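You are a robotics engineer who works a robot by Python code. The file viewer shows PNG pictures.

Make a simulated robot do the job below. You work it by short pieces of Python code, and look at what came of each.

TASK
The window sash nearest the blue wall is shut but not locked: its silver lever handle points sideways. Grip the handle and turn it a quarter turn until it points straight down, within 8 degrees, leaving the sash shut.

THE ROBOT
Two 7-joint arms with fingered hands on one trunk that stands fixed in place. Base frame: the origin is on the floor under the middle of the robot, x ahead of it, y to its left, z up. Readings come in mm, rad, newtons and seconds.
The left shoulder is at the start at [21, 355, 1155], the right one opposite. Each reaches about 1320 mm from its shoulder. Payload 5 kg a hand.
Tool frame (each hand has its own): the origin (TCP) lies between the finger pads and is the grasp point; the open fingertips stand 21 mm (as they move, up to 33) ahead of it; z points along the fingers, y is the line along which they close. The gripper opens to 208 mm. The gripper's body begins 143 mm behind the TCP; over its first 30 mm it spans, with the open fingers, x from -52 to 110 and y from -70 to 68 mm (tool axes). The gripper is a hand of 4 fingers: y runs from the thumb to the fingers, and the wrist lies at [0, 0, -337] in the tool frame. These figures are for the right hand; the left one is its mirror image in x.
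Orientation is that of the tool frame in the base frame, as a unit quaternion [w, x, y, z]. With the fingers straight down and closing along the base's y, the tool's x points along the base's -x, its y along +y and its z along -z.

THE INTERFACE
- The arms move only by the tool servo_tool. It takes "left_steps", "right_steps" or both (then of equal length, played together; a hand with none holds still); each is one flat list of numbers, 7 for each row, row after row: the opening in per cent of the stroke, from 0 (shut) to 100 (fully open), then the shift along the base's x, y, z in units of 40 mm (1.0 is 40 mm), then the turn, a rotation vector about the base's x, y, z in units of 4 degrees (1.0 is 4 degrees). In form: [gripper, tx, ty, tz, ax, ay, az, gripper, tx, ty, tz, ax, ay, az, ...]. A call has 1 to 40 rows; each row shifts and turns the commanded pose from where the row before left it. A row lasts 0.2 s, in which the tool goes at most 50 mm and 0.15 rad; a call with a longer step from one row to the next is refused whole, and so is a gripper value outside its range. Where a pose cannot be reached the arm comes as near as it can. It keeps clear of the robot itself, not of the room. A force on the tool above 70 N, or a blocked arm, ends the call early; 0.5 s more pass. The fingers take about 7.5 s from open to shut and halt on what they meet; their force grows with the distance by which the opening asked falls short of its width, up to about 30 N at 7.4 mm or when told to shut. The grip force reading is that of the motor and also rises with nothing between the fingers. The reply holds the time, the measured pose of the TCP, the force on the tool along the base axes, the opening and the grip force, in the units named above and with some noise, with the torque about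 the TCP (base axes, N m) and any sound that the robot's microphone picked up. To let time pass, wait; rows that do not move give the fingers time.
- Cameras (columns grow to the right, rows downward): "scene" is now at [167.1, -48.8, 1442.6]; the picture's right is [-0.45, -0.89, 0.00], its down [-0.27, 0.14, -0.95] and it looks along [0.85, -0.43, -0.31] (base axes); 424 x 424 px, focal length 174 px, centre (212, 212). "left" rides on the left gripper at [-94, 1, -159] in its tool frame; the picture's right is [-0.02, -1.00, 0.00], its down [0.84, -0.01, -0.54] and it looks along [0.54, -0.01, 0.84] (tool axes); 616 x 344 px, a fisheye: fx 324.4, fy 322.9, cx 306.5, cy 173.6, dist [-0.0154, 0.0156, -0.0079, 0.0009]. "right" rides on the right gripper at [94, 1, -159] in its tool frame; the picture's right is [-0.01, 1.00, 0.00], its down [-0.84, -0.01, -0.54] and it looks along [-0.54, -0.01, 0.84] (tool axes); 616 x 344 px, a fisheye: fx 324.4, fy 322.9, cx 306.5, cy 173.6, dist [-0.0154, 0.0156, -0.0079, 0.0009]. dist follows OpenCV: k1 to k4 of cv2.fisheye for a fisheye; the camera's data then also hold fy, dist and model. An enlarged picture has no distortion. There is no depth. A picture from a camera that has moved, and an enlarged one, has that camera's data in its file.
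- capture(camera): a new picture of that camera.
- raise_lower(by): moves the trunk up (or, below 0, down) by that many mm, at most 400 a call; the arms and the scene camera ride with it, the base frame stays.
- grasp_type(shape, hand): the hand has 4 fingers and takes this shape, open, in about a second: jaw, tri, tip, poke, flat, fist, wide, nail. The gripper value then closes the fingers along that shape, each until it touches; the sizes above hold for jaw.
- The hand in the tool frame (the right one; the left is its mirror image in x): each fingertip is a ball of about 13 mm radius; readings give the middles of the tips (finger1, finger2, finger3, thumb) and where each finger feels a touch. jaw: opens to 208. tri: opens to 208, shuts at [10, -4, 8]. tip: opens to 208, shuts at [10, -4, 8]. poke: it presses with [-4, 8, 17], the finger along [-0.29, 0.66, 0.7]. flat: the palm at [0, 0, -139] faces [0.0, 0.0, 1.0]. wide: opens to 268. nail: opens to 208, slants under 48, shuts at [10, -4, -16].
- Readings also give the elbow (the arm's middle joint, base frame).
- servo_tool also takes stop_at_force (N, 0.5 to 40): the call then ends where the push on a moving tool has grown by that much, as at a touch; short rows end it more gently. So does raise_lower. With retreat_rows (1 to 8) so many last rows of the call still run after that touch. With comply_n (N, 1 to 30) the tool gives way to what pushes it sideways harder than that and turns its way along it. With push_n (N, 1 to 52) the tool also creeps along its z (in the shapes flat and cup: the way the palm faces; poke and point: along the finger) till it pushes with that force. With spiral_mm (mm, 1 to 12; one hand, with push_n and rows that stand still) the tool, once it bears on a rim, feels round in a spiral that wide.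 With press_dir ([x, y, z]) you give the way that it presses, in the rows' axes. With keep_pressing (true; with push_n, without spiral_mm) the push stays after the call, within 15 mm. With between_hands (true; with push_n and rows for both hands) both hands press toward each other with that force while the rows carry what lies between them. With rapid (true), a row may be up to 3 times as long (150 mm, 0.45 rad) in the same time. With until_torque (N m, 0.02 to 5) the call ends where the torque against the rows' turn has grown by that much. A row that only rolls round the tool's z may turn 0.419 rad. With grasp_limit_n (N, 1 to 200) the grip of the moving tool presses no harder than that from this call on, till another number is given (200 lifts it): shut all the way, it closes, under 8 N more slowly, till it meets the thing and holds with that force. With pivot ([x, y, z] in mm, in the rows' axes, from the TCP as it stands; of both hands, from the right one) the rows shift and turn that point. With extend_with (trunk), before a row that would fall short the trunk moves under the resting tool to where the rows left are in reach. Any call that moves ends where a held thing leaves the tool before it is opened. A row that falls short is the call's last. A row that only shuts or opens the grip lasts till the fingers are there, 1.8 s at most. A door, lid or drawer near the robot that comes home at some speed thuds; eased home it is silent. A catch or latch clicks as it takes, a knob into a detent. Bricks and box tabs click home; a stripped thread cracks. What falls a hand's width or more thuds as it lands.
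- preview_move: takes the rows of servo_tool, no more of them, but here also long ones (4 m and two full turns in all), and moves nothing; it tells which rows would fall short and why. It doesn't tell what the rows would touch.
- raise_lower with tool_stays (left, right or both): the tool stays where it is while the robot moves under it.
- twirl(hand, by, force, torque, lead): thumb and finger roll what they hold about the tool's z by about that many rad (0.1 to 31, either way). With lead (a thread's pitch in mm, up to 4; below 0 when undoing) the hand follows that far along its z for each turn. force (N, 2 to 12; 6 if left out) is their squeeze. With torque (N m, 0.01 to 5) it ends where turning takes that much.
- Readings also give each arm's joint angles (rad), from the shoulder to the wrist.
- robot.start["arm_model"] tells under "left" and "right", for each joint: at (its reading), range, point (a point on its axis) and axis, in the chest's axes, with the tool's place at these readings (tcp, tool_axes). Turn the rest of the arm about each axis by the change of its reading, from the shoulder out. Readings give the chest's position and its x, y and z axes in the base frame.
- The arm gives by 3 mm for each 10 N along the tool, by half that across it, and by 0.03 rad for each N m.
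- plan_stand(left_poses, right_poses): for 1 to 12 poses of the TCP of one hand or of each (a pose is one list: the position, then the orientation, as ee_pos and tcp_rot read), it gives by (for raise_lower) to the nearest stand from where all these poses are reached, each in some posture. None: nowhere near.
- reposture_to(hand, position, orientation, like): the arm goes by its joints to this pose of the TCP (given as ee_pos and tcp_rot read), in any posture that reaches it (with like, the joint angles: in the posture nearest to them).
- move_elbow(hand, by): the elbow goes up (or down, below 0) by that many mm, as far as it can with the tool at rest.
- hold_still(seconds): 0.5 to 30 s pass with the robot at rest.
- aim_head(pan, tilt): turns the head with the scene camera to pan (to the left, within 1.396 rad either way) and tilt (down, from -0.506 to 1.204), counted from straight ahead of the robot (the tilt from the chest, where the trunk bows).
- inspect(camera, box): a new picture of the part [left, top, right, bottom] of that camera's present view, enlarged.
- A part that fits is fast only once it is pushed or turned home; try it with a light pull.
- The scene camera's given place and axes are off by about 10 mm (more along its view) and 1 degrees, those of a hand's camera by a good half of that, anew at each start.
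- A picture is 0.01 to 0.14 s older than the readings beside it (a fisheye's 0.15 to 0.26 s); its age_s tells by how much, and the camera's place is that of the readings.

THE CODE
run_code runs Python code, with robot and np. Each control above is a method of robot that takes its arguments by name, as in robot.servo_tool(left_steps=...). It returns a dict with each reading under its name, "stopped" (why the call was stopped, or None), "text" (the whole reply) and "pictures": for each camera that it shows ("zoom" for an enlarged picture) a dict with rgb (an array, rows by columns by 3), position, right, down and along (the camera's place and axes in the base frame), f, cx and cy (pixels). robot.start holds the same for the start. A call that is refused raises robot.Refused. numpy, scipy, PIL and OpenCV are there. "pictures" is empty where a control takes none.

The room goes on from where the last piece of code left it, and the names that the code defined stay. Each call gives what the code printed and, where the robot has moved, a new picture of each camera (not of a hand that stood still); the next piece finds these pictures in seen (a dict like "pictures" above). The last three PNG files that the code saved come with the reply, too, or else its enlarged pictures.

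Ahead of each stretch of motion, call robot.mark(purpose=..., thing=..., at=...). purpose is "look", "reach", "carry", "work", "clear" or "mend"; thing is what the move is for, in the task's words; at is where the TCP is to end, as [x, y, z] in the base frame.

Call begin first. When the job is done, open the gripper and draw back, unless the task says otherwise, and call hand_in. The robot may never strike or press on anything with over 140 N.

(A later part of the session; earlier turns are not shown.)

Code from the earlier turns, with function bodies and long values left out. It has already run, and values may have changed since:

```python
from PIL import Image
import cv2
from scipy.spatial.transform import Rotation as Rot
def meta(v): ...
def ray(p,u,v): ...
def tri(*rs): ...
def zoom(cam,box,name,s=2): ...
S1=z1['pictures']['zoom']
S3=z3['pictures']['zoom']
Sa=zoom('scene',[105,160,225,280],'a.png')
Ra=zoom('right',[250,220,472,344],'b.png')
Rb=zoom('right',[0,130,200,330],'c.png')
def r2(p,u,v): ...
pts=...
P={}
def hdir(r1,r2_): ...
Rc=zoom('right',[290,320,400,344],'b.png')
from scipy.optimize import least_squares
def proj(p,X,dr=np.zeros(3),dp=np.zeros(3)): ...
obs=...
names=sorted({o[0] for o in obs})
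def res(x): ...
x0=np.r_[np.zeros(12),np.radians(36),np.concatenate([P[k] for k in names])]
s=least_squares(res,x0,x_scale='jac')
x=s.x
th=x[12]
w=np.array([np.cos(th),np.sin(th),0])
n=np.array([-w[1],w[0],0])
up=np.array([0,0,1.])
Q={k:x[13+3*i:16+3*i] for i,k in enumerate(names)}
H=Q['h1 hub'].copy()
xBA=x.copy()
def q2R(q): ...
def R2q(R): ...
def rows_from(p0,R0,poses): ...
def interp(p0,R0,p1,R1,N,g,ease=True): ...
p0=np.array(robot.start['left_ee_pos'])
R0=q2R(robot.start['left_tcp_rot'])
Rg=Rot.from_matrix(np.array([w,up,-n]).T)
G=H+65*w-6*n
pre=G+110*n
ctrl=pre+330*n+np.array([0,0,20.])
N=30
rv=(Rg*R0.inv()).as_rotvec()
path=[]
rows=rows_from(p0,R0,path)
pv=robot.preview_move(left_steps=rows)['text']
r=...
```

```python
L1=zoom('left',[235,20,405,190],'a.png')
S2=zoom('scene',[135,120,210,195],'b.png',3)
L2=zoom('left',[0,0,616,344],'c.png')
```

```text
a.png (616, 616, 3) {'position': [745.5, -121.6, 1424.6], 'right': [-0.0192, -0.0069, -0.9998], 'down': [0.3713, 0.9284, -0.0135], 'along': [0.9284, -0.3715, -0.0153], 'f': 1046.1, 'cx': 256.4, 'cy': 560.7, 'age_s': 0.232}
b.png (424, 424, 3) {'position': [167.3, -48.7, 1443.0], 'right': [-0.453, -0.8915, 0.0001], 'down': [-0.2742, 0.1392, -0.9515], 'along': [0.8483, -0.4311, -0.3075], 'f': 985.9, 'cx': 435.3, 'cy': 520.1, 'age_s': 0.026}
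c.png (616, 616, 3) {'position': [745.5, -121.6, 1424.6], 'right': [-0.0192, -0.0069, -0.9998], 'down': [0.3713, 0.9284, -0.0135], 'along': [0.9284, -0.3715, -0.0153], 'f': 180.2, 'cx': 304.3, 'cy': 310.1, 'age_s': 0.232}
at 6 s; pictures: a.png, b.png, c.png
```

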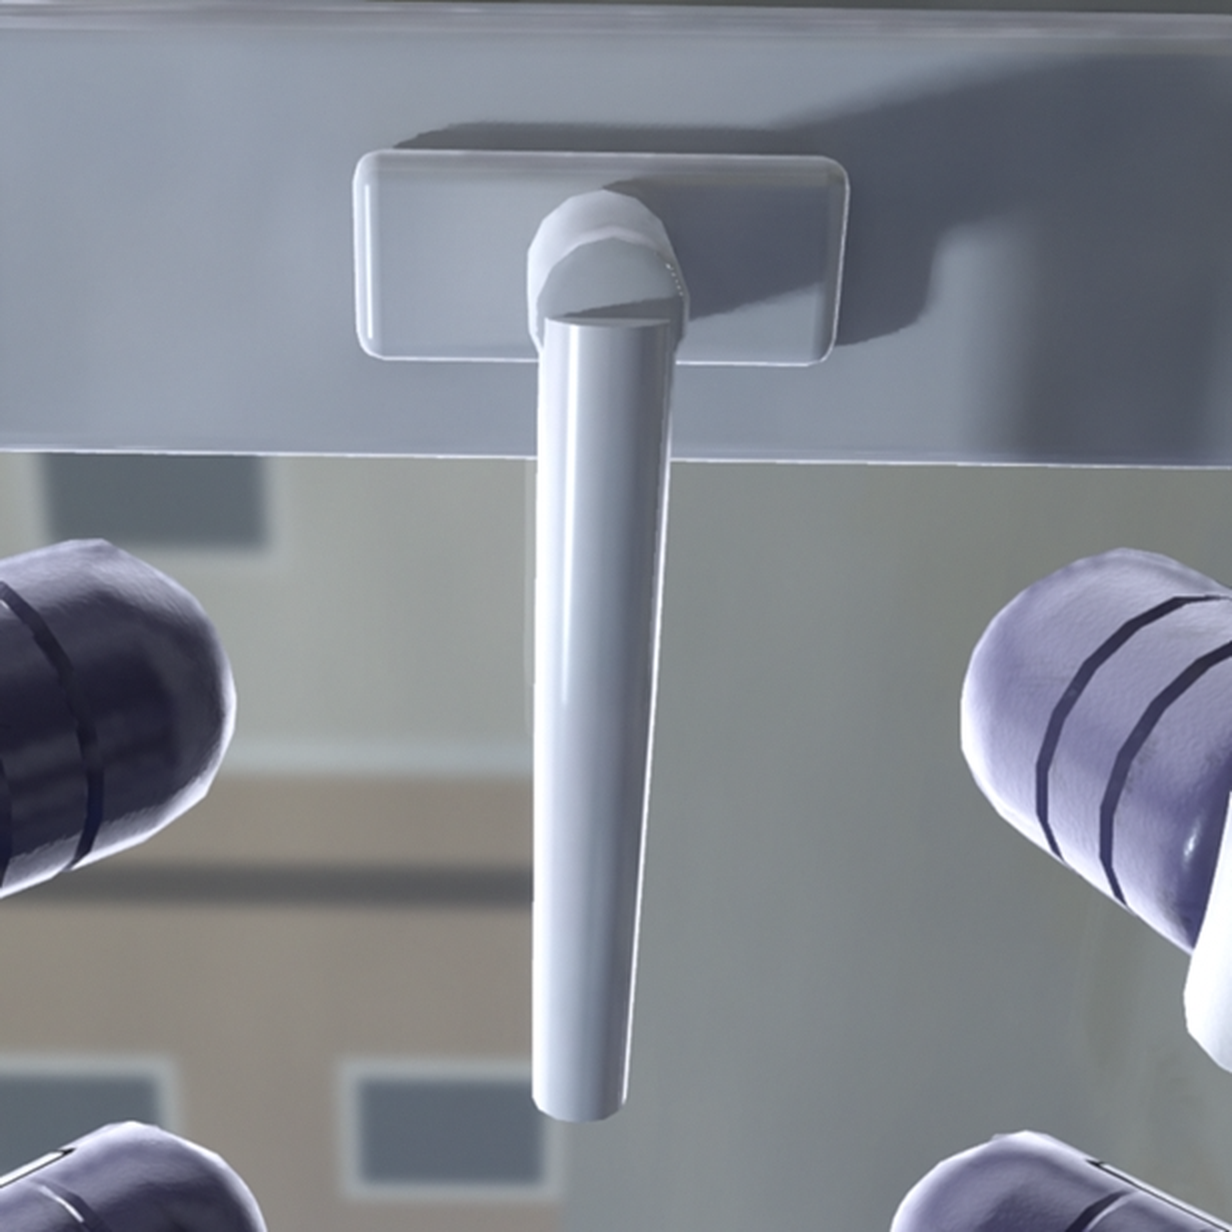

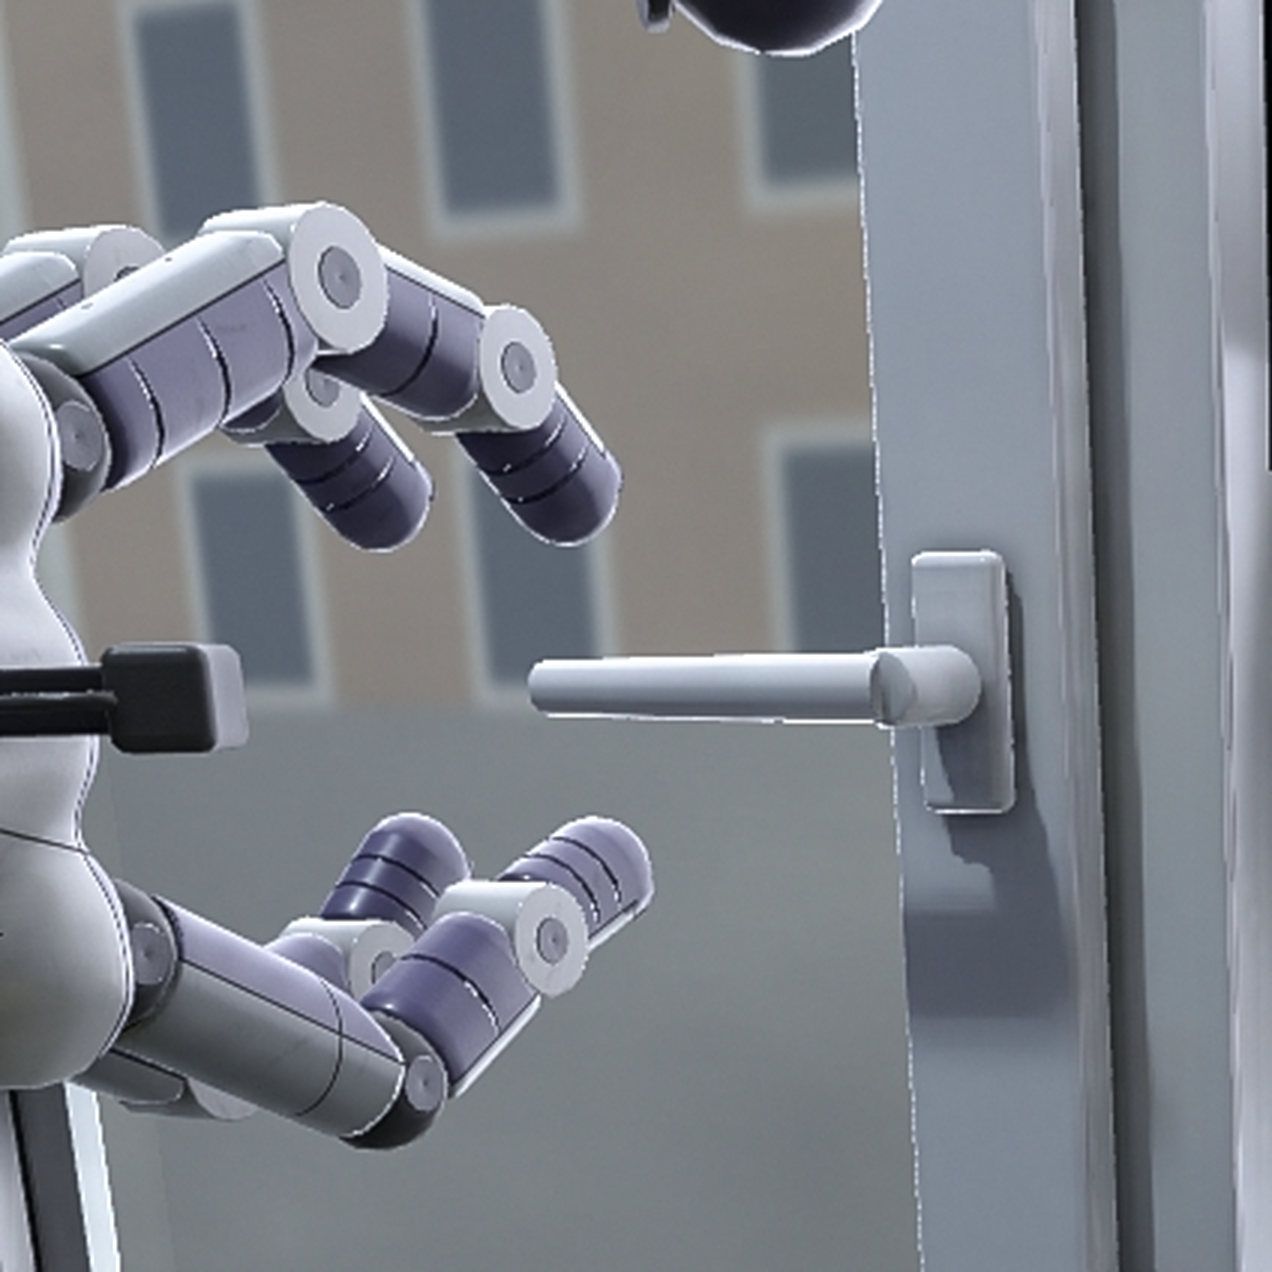

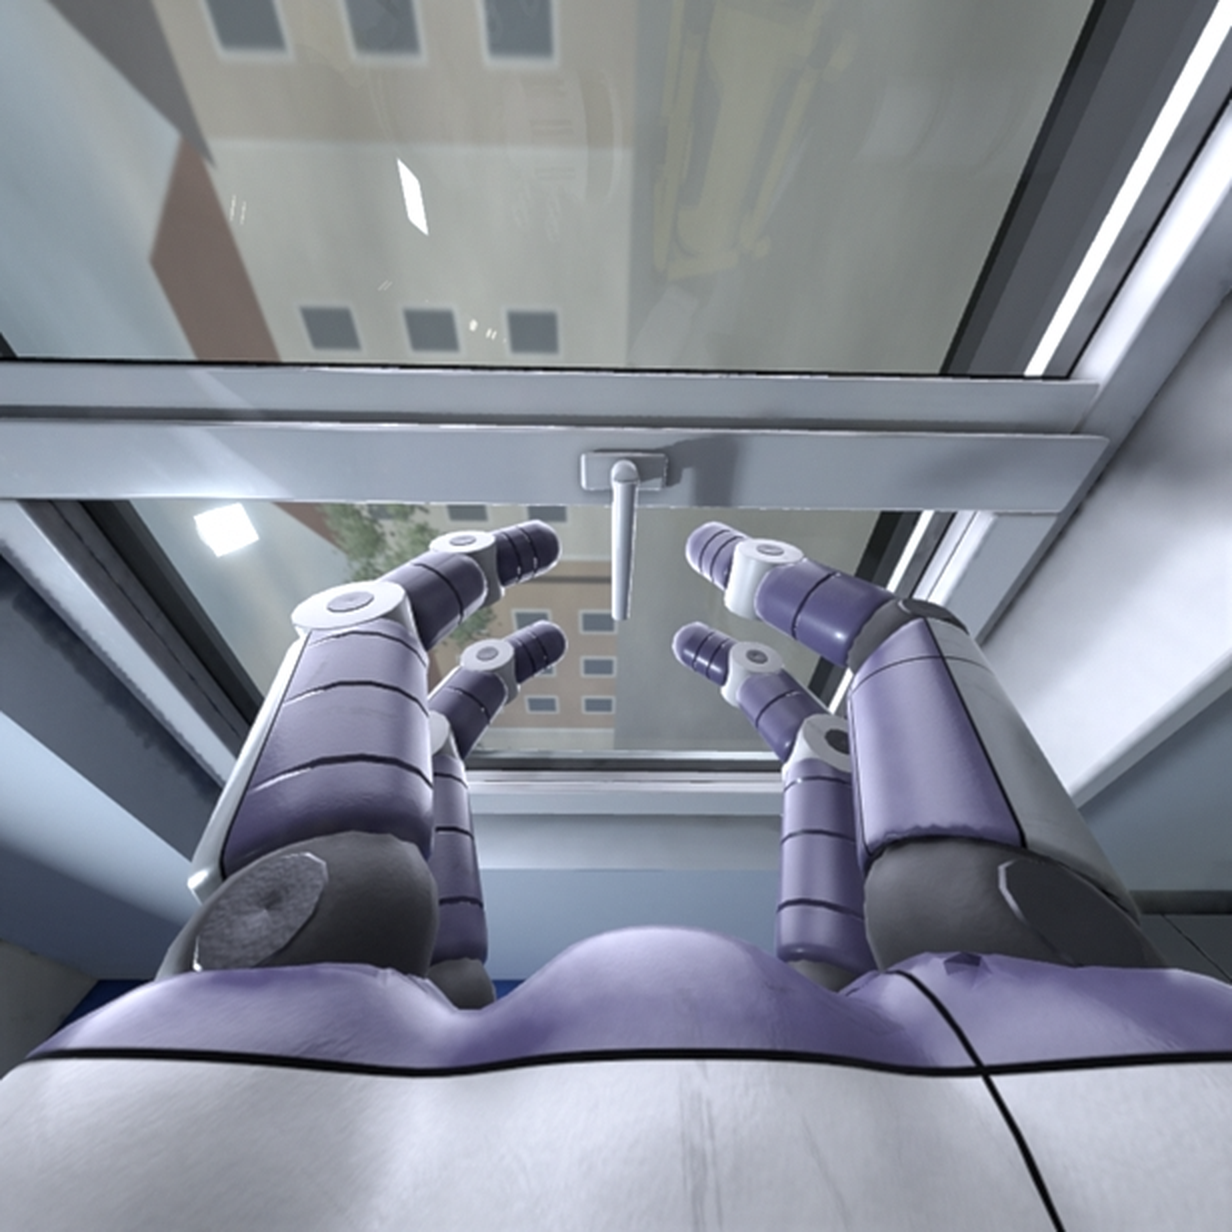

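```python
pm=np.array(r['left_ee_pos']);Rm_=q2R(r['left_tcp_rot'])
tips=[pm+Rm_.apply(t) for t in r['left_fingertips']]
fix=[(tips[0],0,S2,np.array([570,493])/3),(tips[1],0,S2,np.array([384,501])/3),(tips[2],0,S2,np.array([421,860])/3),(tips[3],0,S2,np.array([602,866])/3),
(tips[0],2,L2,np.array([535,546])/2),(tips[1],2,L2,np.array([543,644])/2),(tips[2],2,L2,np.array([695,645])/2),(tips[3],2,L2,np.array([712,548])/2)]
for X,c,p,uv in fix: print(c,(proj(p,X)-uv).round(1), (proj(p,X,xBA[0:3],xBA[3:6])-uv).round(1) if c==0 else '')
obs2=[o for o in obs if not(o[0]=='h1 hub' and o[1]==0)]+[
('h1 hub',0,S2,np.array([889,688])/3),('h1 hub',2,L1,np.array([608,314])/2),
('h1 tip',0,S2,np.array([543,687])/3),('h1 tip',2,L1,np.array([579,1100])/2),
('h1 plate BR',2,L1,np.array([843,166])/2),('h1 plate BL',2,L1,np.array([828,362])/2),
('h1 plate TL',2,L1,np.array([364,355])/2),('h1 plate TL',0,S2,np.array([913,554])/3),
('sash bottom R',2,L2,np.array([1108,438])/2),('sash bot R seam',2,L2,np.array([1058,513])/2),('sash inner R',2,L2,np.array([995,512])/2),('fixed glass corner',2,L2,np.array([1068,378])/2)]
Q['h1 tip']=H+117*w;Q['h1 plate TL']=Q['h1 plate BL']+65*up
names2=sorted({o[0] for o in obs2})
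def res2(x):
    th=x[18];w=np.array([np.cos(th),np.sin(th),0]);n=np.array([-w[1],w[0],0])
    Q={k:x[19+3*i:22+3*i] for i,k in enumerate(names2)}
    r=list(x[0:3]/np.radians(.7))+list(x[3:6]/8)+list(x[6:9]/np.radians(.4))+list(x[9:12]/4)+list(x[12:15]/np.radians(.4))+list(x[15:18]/4)
    for k,c,p,uv in obs2: r+=list((proj(p,Q[k],x[6*c:6*c+3],x[6*c+3:6*c+6])-uv)/max(1.2,p['f']*(0.003 if c==2 else 0.002)))
    for X,c,p,uv in fix: r+=list((proj(p,X,x[6*c:6*c+3],x[6*c+3:6*c+6])-uv)/2.0)
    for k in ['sash inner R','sash bottom R','sash bot R seam','sash bot L seam']: r.append((Q[k]-Q['sash inner L'])@n/1.5)
    for k in ['h2 plate TR','h2 plate BL','h1 plate BR','h1 plate BL','h1 plate TL']: r.append((Q[k]-Q['h2 plate TL'])@n/1.5)
    r.append((Q['h1 hub']-Q['h2 hub'])@n/1.5);r.append((Q['h1 tip']-Q['h2 tip'])@n/2.5)
    for a,b in [('sash inner L','sash inner R'),('sash bot L seam','sash bot R seam'),('sill corner','sill/reveal in'),('h1 hub','h2 hub'),('h1 plate BL','h2 plate BL'),('h1 plate TL','h2 plate TL'),('h1 plate BL','h1 plate BR')]: r.append((Q[a]-Q[b])[2]/1.5)
    for a,b in [('h2 hub','h2 tip'),('h2 plate TL','h2 plate BL'),('h1 plate TL','h1 plate BL'),('sash inner L','sash bot L seam'),('sash inner R','sash bot R seam')]: r.append((Q[a]-Q[b])@w/1.5)
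    return np.array(r)
x0=np.r_[xBA[:12],np.zeros(6),xBA[12],np.concatenate([Q[k] for k in names2])]
s=least_squares(res2,x0,x_scale='jac',loss='soft_l1');x=s.x;xB2=x.copy()
print(s.cost,[(np.degrees(x[6*c:6*c+3]).round(2),x[6*c+3:6*c+6].round(1)) for c in range(3)],np.degrees(x[18]))
sd=np.sqrt(np.diag(np.linalg.inv(s.jac.T@s.jac)))
th=x[18];w=np.array([np.cos(th),np.sin(th),0]);n=np.array([-w[1],w[0],0])
Q2={k:x[19+3*i:22+3*i] for i,k in enumerate(names2)}
H2=Q2['h1 hub']
for i,k in enumerate(names2): print(k,Q2[k].round(1),np.round([(Q2[k]-H2)@w,(Q2[k]-H2)@n,(Q2[k]-H2)[2]],1),sd[19+3*i:22+3*i].round(1))
print(Rm_.inv().apply(H2-pm),Rm_.inv().apply(Q2['h1 tip']-pm))
```

```text
0 [-11.3   3.1] [-22.2   4.2]
0 [-11.    1.8] [-22.4   4. ]
0 [-11.5   7. ] [-20.9  10.4]
0 [-10.2   7. ] [-19.1   9.2]
2 [-7.3  1.3] 
2 [-5.5 -0.1] 
2 [-5.2  0.1] 
2 [-7.   0.4] 
17.706837983552255 [(array([ 0.6 , -0.56,  0.11]), array([-0.1,  6.2, -9.3])), (array([ 0.12, -0.09,  0.66]), array([-0.9,  4.7,  3.2])), (array([ 0.05, -0.36,  0.13]), array([-0.3,  0.5,  5.8]))] 36.03022164712701
drawer corner [1410.5   88.   741.1] [ 606.9   54.  -675.6] [21.8  6.  14.4]
fixed glass corner [ 951.3 -430.3 1034.8] [ -69.3  -95.1 -382. ] [6.3 4.4 5.7]
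h1 hub [ 951.4 -312.6 1416.7] [0. 0. 0.] [4.6 2.9 1.2]
h1 plate BL [ 984.6 -334.8 1383.4] [ 13.8 -37.4 -33.3] [4.8 3.  1.4]
h1 plate BR [ 963.5 -349.1 1383.6] [-11.7 -36.6 -33.2] [4.6 3.1 1.4]
h1 plate TL [ 984.5 -334.6 1450.5] [ 13.8 -37.2  33.8] [4.9 3.  1.5]
h1 tip [1045.9 -244.2 1417.2] [116.7  -0.2   0.5] [7.9 2.8 1.4]
h2 hub [ 414.5 -703.4 1417.4] [-6.641e+02 -2.000e-01  6.000e-01] [4.5 7.2 1.5]
h2 plate BL [ 446.7 -726.3 1383.9] [-651.5  -37.7  -32.8] [4.5 7.2 1.7]
h2 plate TL [ 446.7 -725.7 1450.7] [-651.1  -37.2   34. ] [4.5 7.1 1.6]
h2 plate TR [ 426.3 -740.6 1450.8] [-676.4  -37.2   34. ] [4.6 7.4 1.7]
h2 tip [ 415.6 -702.9 1296.8] [-6.629e+02 -4.000e-01 -1.199e+02] [4.6 7.7 2.6]
hinge top [1405.4  -40.  1139.4] [ 527.5  -46.6 -277.3] [17.3  4.   6.1]
sash bot L seam [1353.7  -79.3 1024.1] [ 462.6  -47.9 -392.6] [12.   3.8  5.4]
sash bot R seam [1005.5 -333.1 1023.9] [  31.7  -48.3 -392.9] [6.5 3.3 5.3]
sash bottom R [ 956.9 -368.5 1024.3] [ -28.4  -48.4 -392.4] [5.9 3.6 5.2]
sash inner L [1353.6  -80.1 1082.2] [ 462.   -48.5 -334.5] [12.   3.8  4.7]
sash inner R [1005.3 -332.9 1081.9] [  31.7  -48.1 -334.8] [6.5 3.3 4.6]
sill corner [1382.1   91.3  980.9] [ 585.9   73.3 -435.8] [17.8  4.9  8.3]
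sill/reveal in [1451.5  -38.8  981.2] [ 565.5  -72.7 -435.5] [18.3  4.5  8.3]
sill/reveal out [1401.    30.3  982.3] [ 565.3   12.9 -434.5] [18.8  4.6  8.9]
[-38.78469619  -4.64149395 115.43686933] [ 77.86955221  -3.58930331 115.07486725]
at 6 s; pictures: none, as the robot has not moved
```

```python
Rg=Rot.from_matrix(np.array([w,up,-n]).T)
G=H2+65*w+2*n+np.array([0,0,.5])
ctrl=G+60*n
N=10;rv=(Rg*Rm_.inv()).as_rotvec();path=[]
for i in range(1,N+1):
    t=(1-np.cos(np.pi*i/N))/2
    path.append((20,(1-t)**2*pm+2*t*(1-t)*ctrl+t*t*G,Rot.from_rotvec(t*rv)*Rm_))
robot.mark(purpose='reach',thing='silver lever handle',at=G.round(1).tolist())
r=robot.servo_tool(left_steps=rows_from(pm,Rm_,path))
def show(r): print('\n'.join(l for l in r['text'].split('\n') if not l.startswith(('right_','chest','trunk','head'))),'\nstopped',r['stopped'])
show(r);print(G)
L3=zoom('left',[200,0,440,240],'a.png')
S4=zoom('scene',[150,130,210,190],'b.png',3)
```

```text
time_s: 8.8
left_ee_pos: [1002.9, -273.2, 1416.4]
left_tcp_rot: [0.674, 0.673, 0.215, 0.216]
left_ft_force: [0.0, -0.9, 0.1]
left_torque: [0.01, -0.02, 0.09]
left_finger_gap: 41.4
left_grip_force: 0.0
left_shape: jaw
left_fingertips: [[-29.0, 33.1, 8.0], [28.4, 33.2, 8.2], [28.7, -33.1, 8.1], [-28.8, -33.8, 9.2]]
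left_joint angles: [2.091, 0.021, -1.983, 0.974, -2.457, -0.108, -1.613]
left_elbow: [472.9, 331.9, 1394.9]
left joints allow a turn about the tool's z of: [1.745, -5.061] 
stopped None
[1002.8114604  -272.79444788 1417.22261156]
a.png (616, 616, 3) {'position': [834.1, -199.1, 1418.8], 'right': [-0.0121, -0.0123, -0.9999], 'down': [0.371, 0.9285, -0.0159], 'along': [0.9285, -0.3712, -0.0066], 'f': 705.3, 'cx': 269.2, 'cy': 455.9, 'age_s': 0.246}
b.png (424, 424, 3) {'position': [167.1, -48.8, 1443.1], 'right': [-0.453, -0.8915, 0.0], 'down': [-0.2741, 0.1393, -0.9516], 'along': [0.8483, -0.4311, -0.3074], 'f': 1232.4, 'cx': 438.1, 'cy': 579.5, 'age_s': 0.039}
at 9 s; pictures: scene, left, a.png, b.png
```

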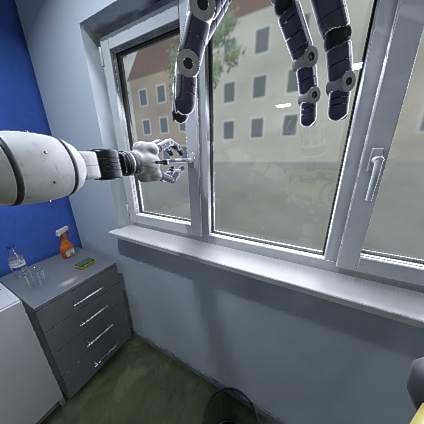

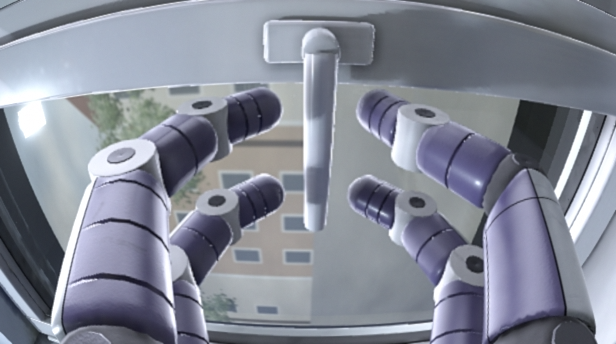

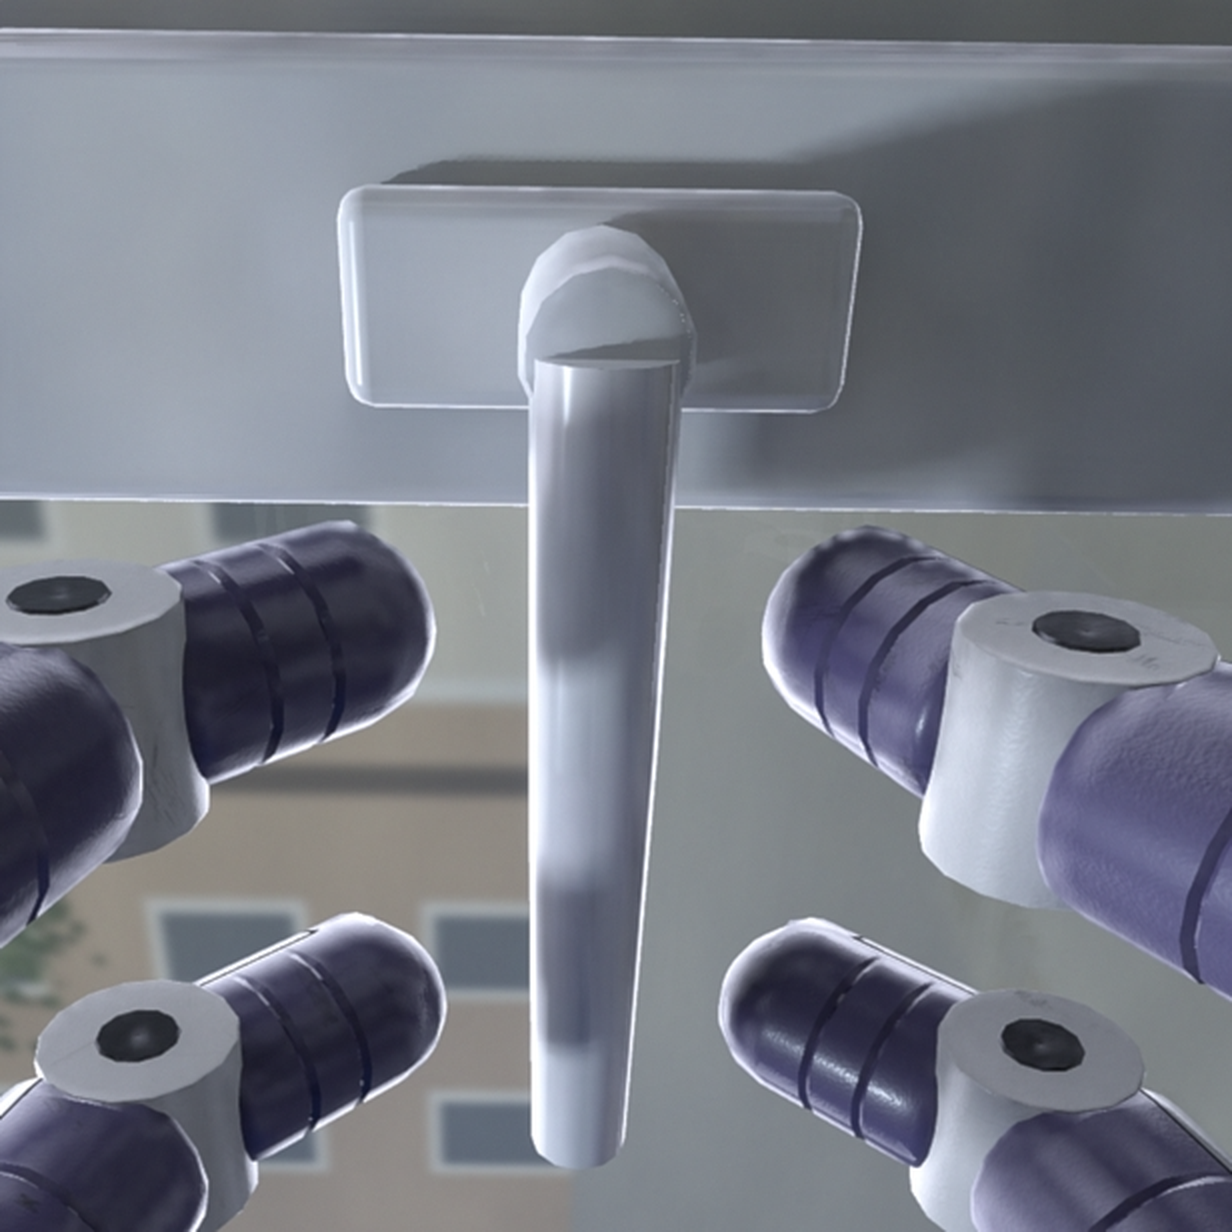

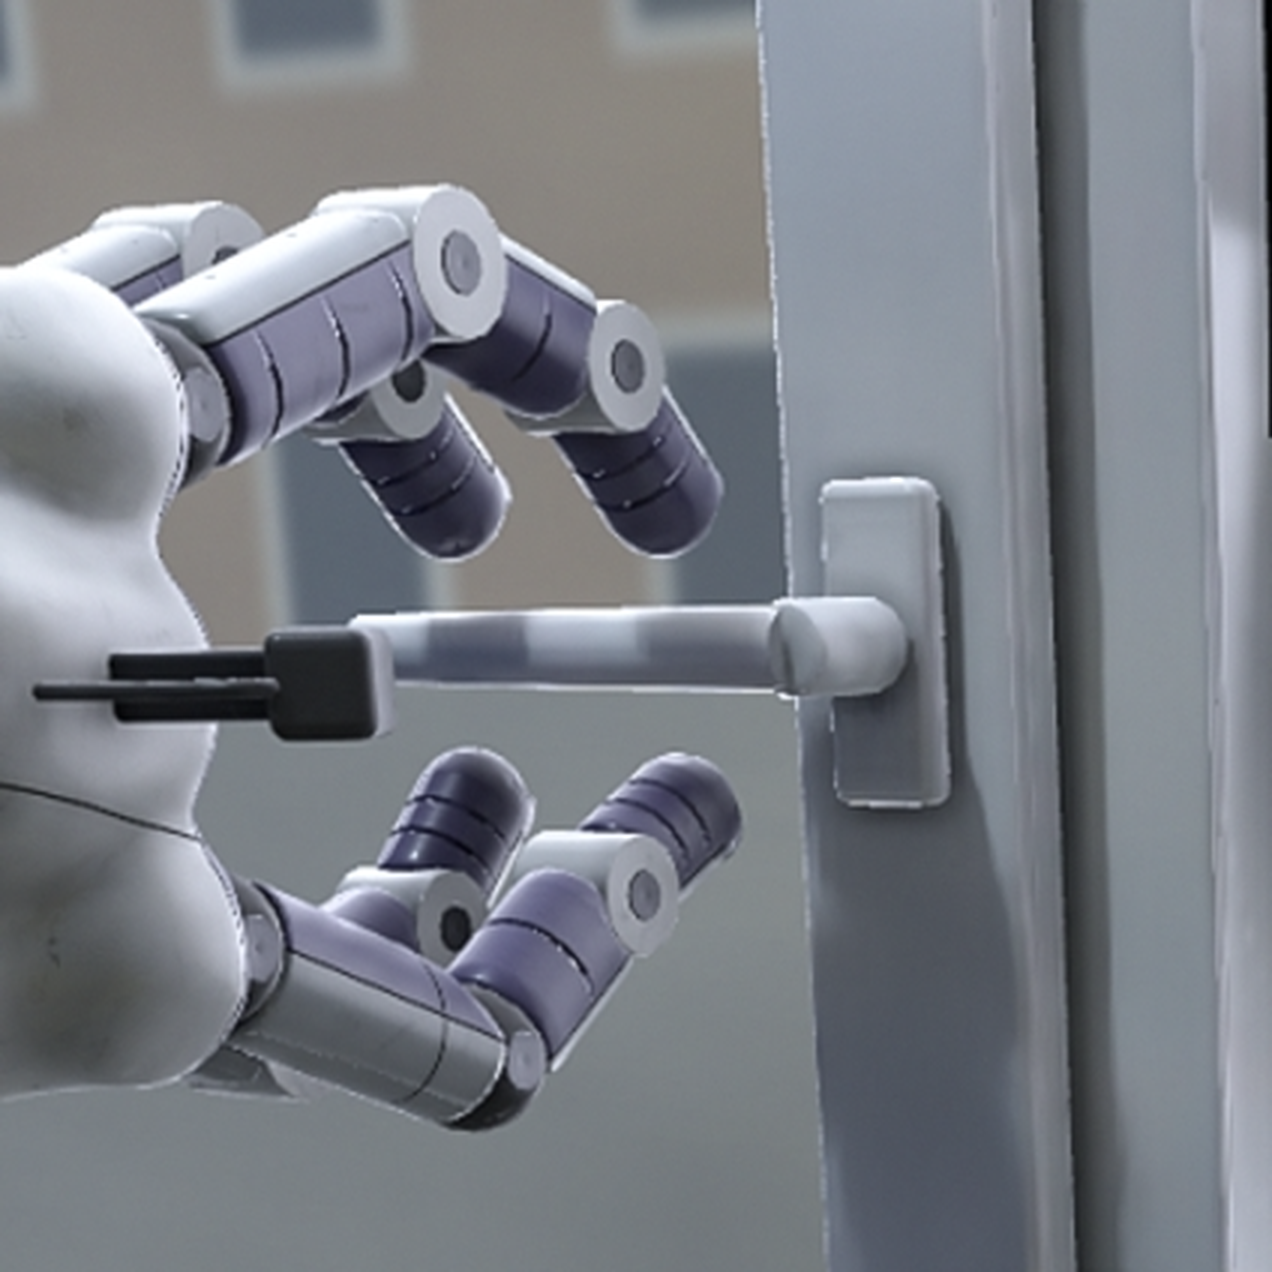

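```python
pm2=np.array(r['left_ee_pos']);Rm2=q2R(r['left_tcp_rot'])
def cray(p,c,u,v,x=None):
    x=xB2 if x is None else x
    o,d=ray(p,u,v);return o+x[6*c+3:6*c+6],Rot.from_rotvec(x[6*c:6*c+3]).apply(d)
for k,a,b,c in [('hub',(608,314),(607,352),(792,647)),('tip',(579,1100),(577,1143),(362,648))]:
    X,e=tri(cray(L1,2,a[0]/2,a[1]/2),cray(L3,2,b[0]/2,b[1]/2),cray(S4,0,c[0]/3,c[1]/3));print(k,X.round(1),np.round(e,1),Rm2.inv().apply(X-pm2).round(1))
for k,b,c in [('near pinch',(600,632),(669,654)),('far pinch',(583,1003),(461,653))]:
    X,e=tri(cray(L3,2,b[0]/2,b[1]/2),cray(S4,0,c[0]/3,c[1]/3));print(k,X.round(1),np.round(e,1),Rm2.inv().apply(X-pm2).round(1))
def onplane(rr,X0,nn): o,d=rr;return o+d*((X0-o)@nn)/(d@nn)
for off in (-30,-34,-38,-42,-46):
    o=[]
    for p,a,b in [(L1,(354,255),(843,262)),(L3,(341,295),(855,303))]:
        A=onplane(cray(p,2,a[0]/2,a[1]/2),H2+off*n,n);B=onplane(cray(p,2,b[0]/2,b[1]/2),H2+off*n,n);o.append((np.linalg.norm(A-B).round(2),(((A+B)/2-H2)@w).round(1),((A+B)/2)[2].round(1)))
    print(off,o)
```

```text
hub [ 956.9 -316.  1417.3] [1.1 0.9 0.4] [-62.3   0.9   8.2]
tip [1047.9 -245.2 1417.6] [0.7 0.6 0.4] [52.9  1.1  3.3]
near pinch [ 987.9 -298.3 1416.6] [0.4 0.4] [-26.8   0.2  11.7]
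far pinch [1041.6 -265.9 1416.8] [0.5 0.5] [35.7  0.4 16.5]
-30 [(np.float64(67.19), np.float64(-0.9), np.float64(1417.0)), (np.float64(64.73), np.float64(1.6), np.float64(1417.9))]
-34 [(np.float64(68.06), np.float64(-0.2), np.float64(1416.9)), (np.float64(66.08), np.float64(2.2), np.float64(1417.8))]
-38 [(np.float64(68.94), np.float64(0.5), np.float64(1416.7)), (np.float64(67.43), np.float64(2.9), np.float64(1417.6))]
-42 [(np.float64(69.82), np.float64(1.2), np.float64(1416.5)), (np.float64(68.79), np.float64(3.5), np.float64(1417.5))]
-46 [(np.float64(70.7), np.float64(1.9), np.float64(1416.3)), (np.float64(70.14), np.float64(4.1), np.float64(1417.3))]
at 9 s; pictures: none, as the robot has not moved
```

```python
def rect(p,c,X0,wr,zr,res=0.1,x=None):
    x=xB2 if x is None else x
    ws=np.arange(wr[0],wr[1],res);zs=np.arange(zr[1],zr[0],-res)
    Z,W=np.meshgrid(zs,ws)
    X=X0+W[...,None]*w+Z[...,None]*up
    Rm=Rot.from_rotvec(x[6*c:6*c+3]).as_matrix()@np.array([p['right'],p['down'],p['along']]).T
    C=(X-np.array(p['position'])-x[6*c+3:6*c+6])@Rm
    u=p['f']*C[...,0]/C[...,2]+p['cx']-.5;v=p['f']*C[...,1]/C[...,2]+p['cy']-.5
    return cv2.remap(p['rgb'],u.astype('f4'),v.astype('f4'),cv2.INTER_CUBIC)
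from scipy.ndimage import gaussian_filter1d as gf
from scipy.signal import find_peaks
def edges(prof,thr=0.8):
    g=gf(prof,2,order=1);pk,_=find_peaks(abs(g),height=thr);return [(int(i),round(float(g[i]),1)) for i in pk]
ims=[]
for p in (L1,L3):
    A=rect(p,2,H2-40*n,(-45,45),(-45,45));ims.append(A);g=A.astype(float).mean(2)
    print('plate z',edges(g[430:520].mean(0)))
    print('plate w',edges(g[:,200:300].mean(1)))
    B=rect(p,2,H2-4*n,(-20,130),(-20,20)).astype(float).mean(2)
    print('lever w',edges(B[:,180:200].mean(1)))
    print('lever z',edges(B[400:450].mean(0),2),edges(B[1200:1300].mean(0),2))
Image.fromarray(np.hstack(ims)).save('a.png')
```

```text
plate z [(104, 13.3), (112, -3.8), (121, 6.3), (128, -9.7), (139, -2.3), (351, 10.2), (367, -2.1), (377, -2.2), (411, -0.8), (415, -0.8), (553, -1.8), (792, 9.1), (799, -12.8)]
plate w [(138, 19.9), (151, -1.6), (156, 1.0), (169, 1.4), (176, -0.9), (286, -3.2), (296, -3.0), (320, 12.3), (327, -4.7), (342, 1.5), (360, 1.2), (595, 7.6), (601, -10.4), (734, 9.5), (740, -10.3)]
lever w [(23, 14.0), (29, -4.6), (43, 1.5), (60, -3.0), (67, 8.9), (78, -1.3), (111, 3.1), (123, -5.4), (204, -7.7), (217, 6.2), (227, 5.5), (1429, -3.3)]
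lever z [(98, 2.7), (113, 12.9), (141, -2.3), (152, 4.7), (164, -6.7), (282, 15.8), (289, -16.1)] [(123, 17.5), (148, -2.7), (270, 18.7), (277, -15.3)]
plate z [(101, 14.3), (108, -3.2), (117, 4.9), (123, -9.1), (133, -2.4), (339, 6.1), (365, -1.6), (374, -1.2), (394, -1.0), (529, -1.0), (536, -1.1), (546, -1.1), (556, -0.9), (775, 12.6), (781, -15.5)]
plate w [(151, 19.8), (186, 16.2), (191, -6.9), (207, 1.3), (217, 1.0), (322, -4.2), (331, -1.4), (350, 16.5), (356, -7.1), (369, 1.9), (387, 1.4), (619, 8.5), (624, -12.6), (753, 9.2), (759, -10.2)]
lever w [(43, -5.4), (68, 12.8), (73, -3.9), (83, 1.9), (89, -1.2), (99, -4.0), (105, 10.1), (116, -1.4), (127, -0.8), (134, 3.6), (145, -5.7), (223, -7.7), (238, 6.9), (268, -0.8), (296, -1.0), (583, 1.2), (599, 1.2), (611, 1.0), (614, 1.0), (897, -1.0), (916, -0.8), (924, -0.8), (931, -1.2), (1194, 1.7), (1213, 1.6), (1225, 1.0), (1443, -1.6)]
lever z [(105, 15.5), (116, -10.5), (264, 7.0), (271, 15.8), (277, -12.4)] [(115, 16.9), (138, -4.7), (258, 17.7), (265, -15.5)]
at 9 s; pictures: a.png
```

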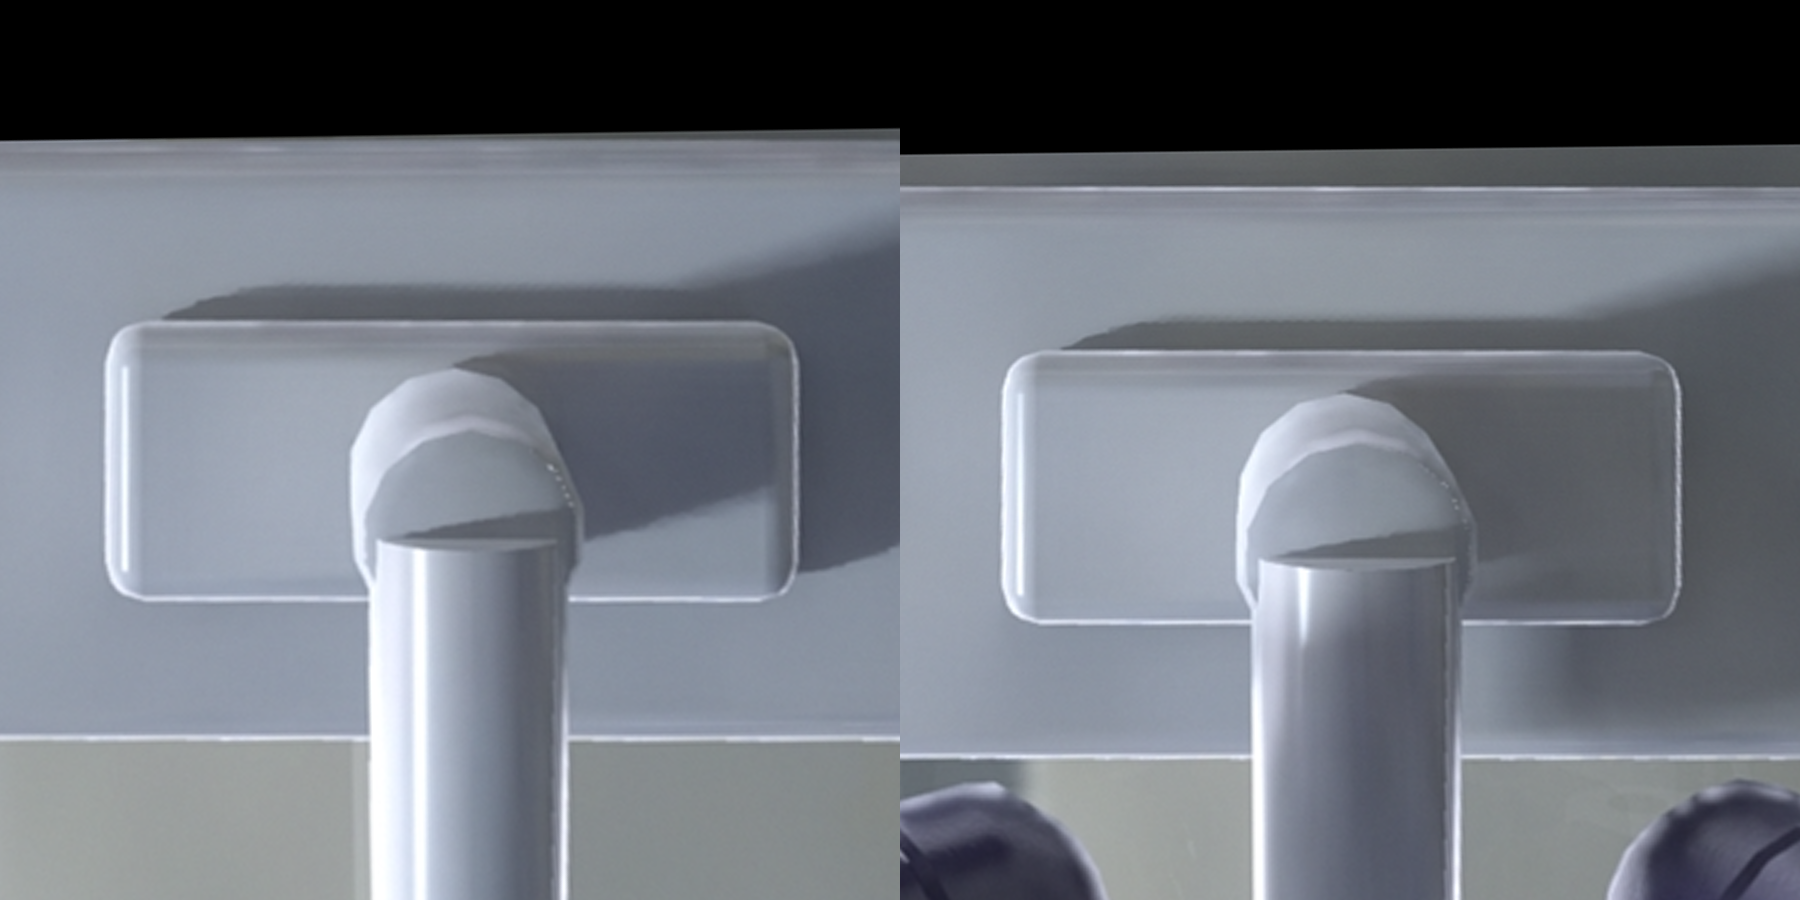

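```python
L4=zoom('left',[200,0,440,240],'a.png')
S5=zoom('scene',[163,143,199,179],'b.png',3)
for p in (L1,L3,L4):
    A=rect(p,2,H2-40*n,(-45,45),(-45,45));g=A.astype(float).mean(2)
    print('plate z',edges(g[430:520].mean(0),3))
    print('plate w',edges(g[:,200:300].mean(1),3))
    B=rect(p,2,H2-4*n,(-20,130),(-20,20)).astype(float).mean(2)
    print('lever w',edges(B[:,180:200].mean(1),1.4))
Rd=zoom('right',[290,300,450,344],'c.png')
```

```text
a.png (616, 616, 3) {'position': [834.1, -199.1, 1418.8], 'right': [-0.0121, -0.0123, -0.9999], 'down': [0.371, 0.9285, -0.0159], 'along': [0.9285, -0.3712, -0.0066], 'f': 705.3, 'cx': 269.2, 'cy': 455.9, 'age_s': 0.246}
b.png (424, 424, 3) {'position': [167.1, -48.8, 1443.1], 'right': [-0.453, -0.8915, 0.0], 'down': [-0.2741, 0.1393, -0.9516], 'along': [0.8483, -0.4311, -0.3074], 'f': 2053.9, 'cx': 577.1, 'cy': 812.7, 'age_s': 0.039}
plate z [(104, 13.3), (112, -3.8), (121, 6.3), (128, -9.7), (351, 10.2), (792, 9.1), (799, -12.8)]
plate w [(138, 19.9), (286, -3.2), (296, -3.0), (320, 12.3), (327, -4.7), (595, 7.6), (601, -10.4), (734, 9.5), (740, -10.3)]
lever w [(23, 14.0), (29, -4.6), (43, 1.5), (60, -3.0), (67, 8.9), (111, 3.1), (123, -5.4), (204, -7.7), (217, 6.2), (227, 5.5), (1429, -3.3)]
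plate z [(101, 14.3), (108, -3.2), (117, 4.9), (123, -9.1), (339, 6.1), (775, 12.6), (781, -15.5)]
plate w [(151, 19.8), (186, 16.2), (191, -6.9), (322, -4.2), (350, 16.5), (356, -7.1), (619, 8.5), (624, -12.6), (753, 9.2), (759, -10.2)]
lever w [(43, -5.4), (68, 12.8), (73, -3.9), (83, 1.9), (99, -4.0), (105, 10.1), (134, 3.6), (145, -5.7), (223, -7.7), (238, 6.9), (1194, 1.7), (1213, 1.6), (1443, -1.6)]
plate z [(101, 13.5), (108, -3.3), (117, 5.0), (123, -8.9), (339, 5.8), (775, 11.5), (781, -14.2)]
plate w [(151, 17.9), (186, 14.8), (191, -6.3), (322, -3.8), (350, 15.1), (356, -6.5), (619, 7.8), (624, -11.6), (753, 8.4), (759, -9.4)]
lever w [(43, -5.0), (68, 11.8), (73, -3.7), (83, 1.7), (99, -3.7), (105, 9.2), (134, 3.3), (145, -5.2), (223, -7.0), (239, 6.3), (1194, 1.5), (1443, -1.5)]
c.png (616, 616, 3) {'position': [306.4, -222.9, 1666.8], 'right': [0.2171, 0.9762, 0.0004], 'down': [0.8225, -0.1831, 0.5385], 'along': [0.5257, -0.1165, -0.8426], 'f': 1046.9, 'cx': 58.7, 'cy': -241.3, 'age_s': 0.23}
at 9 s; pictures: a.png, b.png, c.png
```

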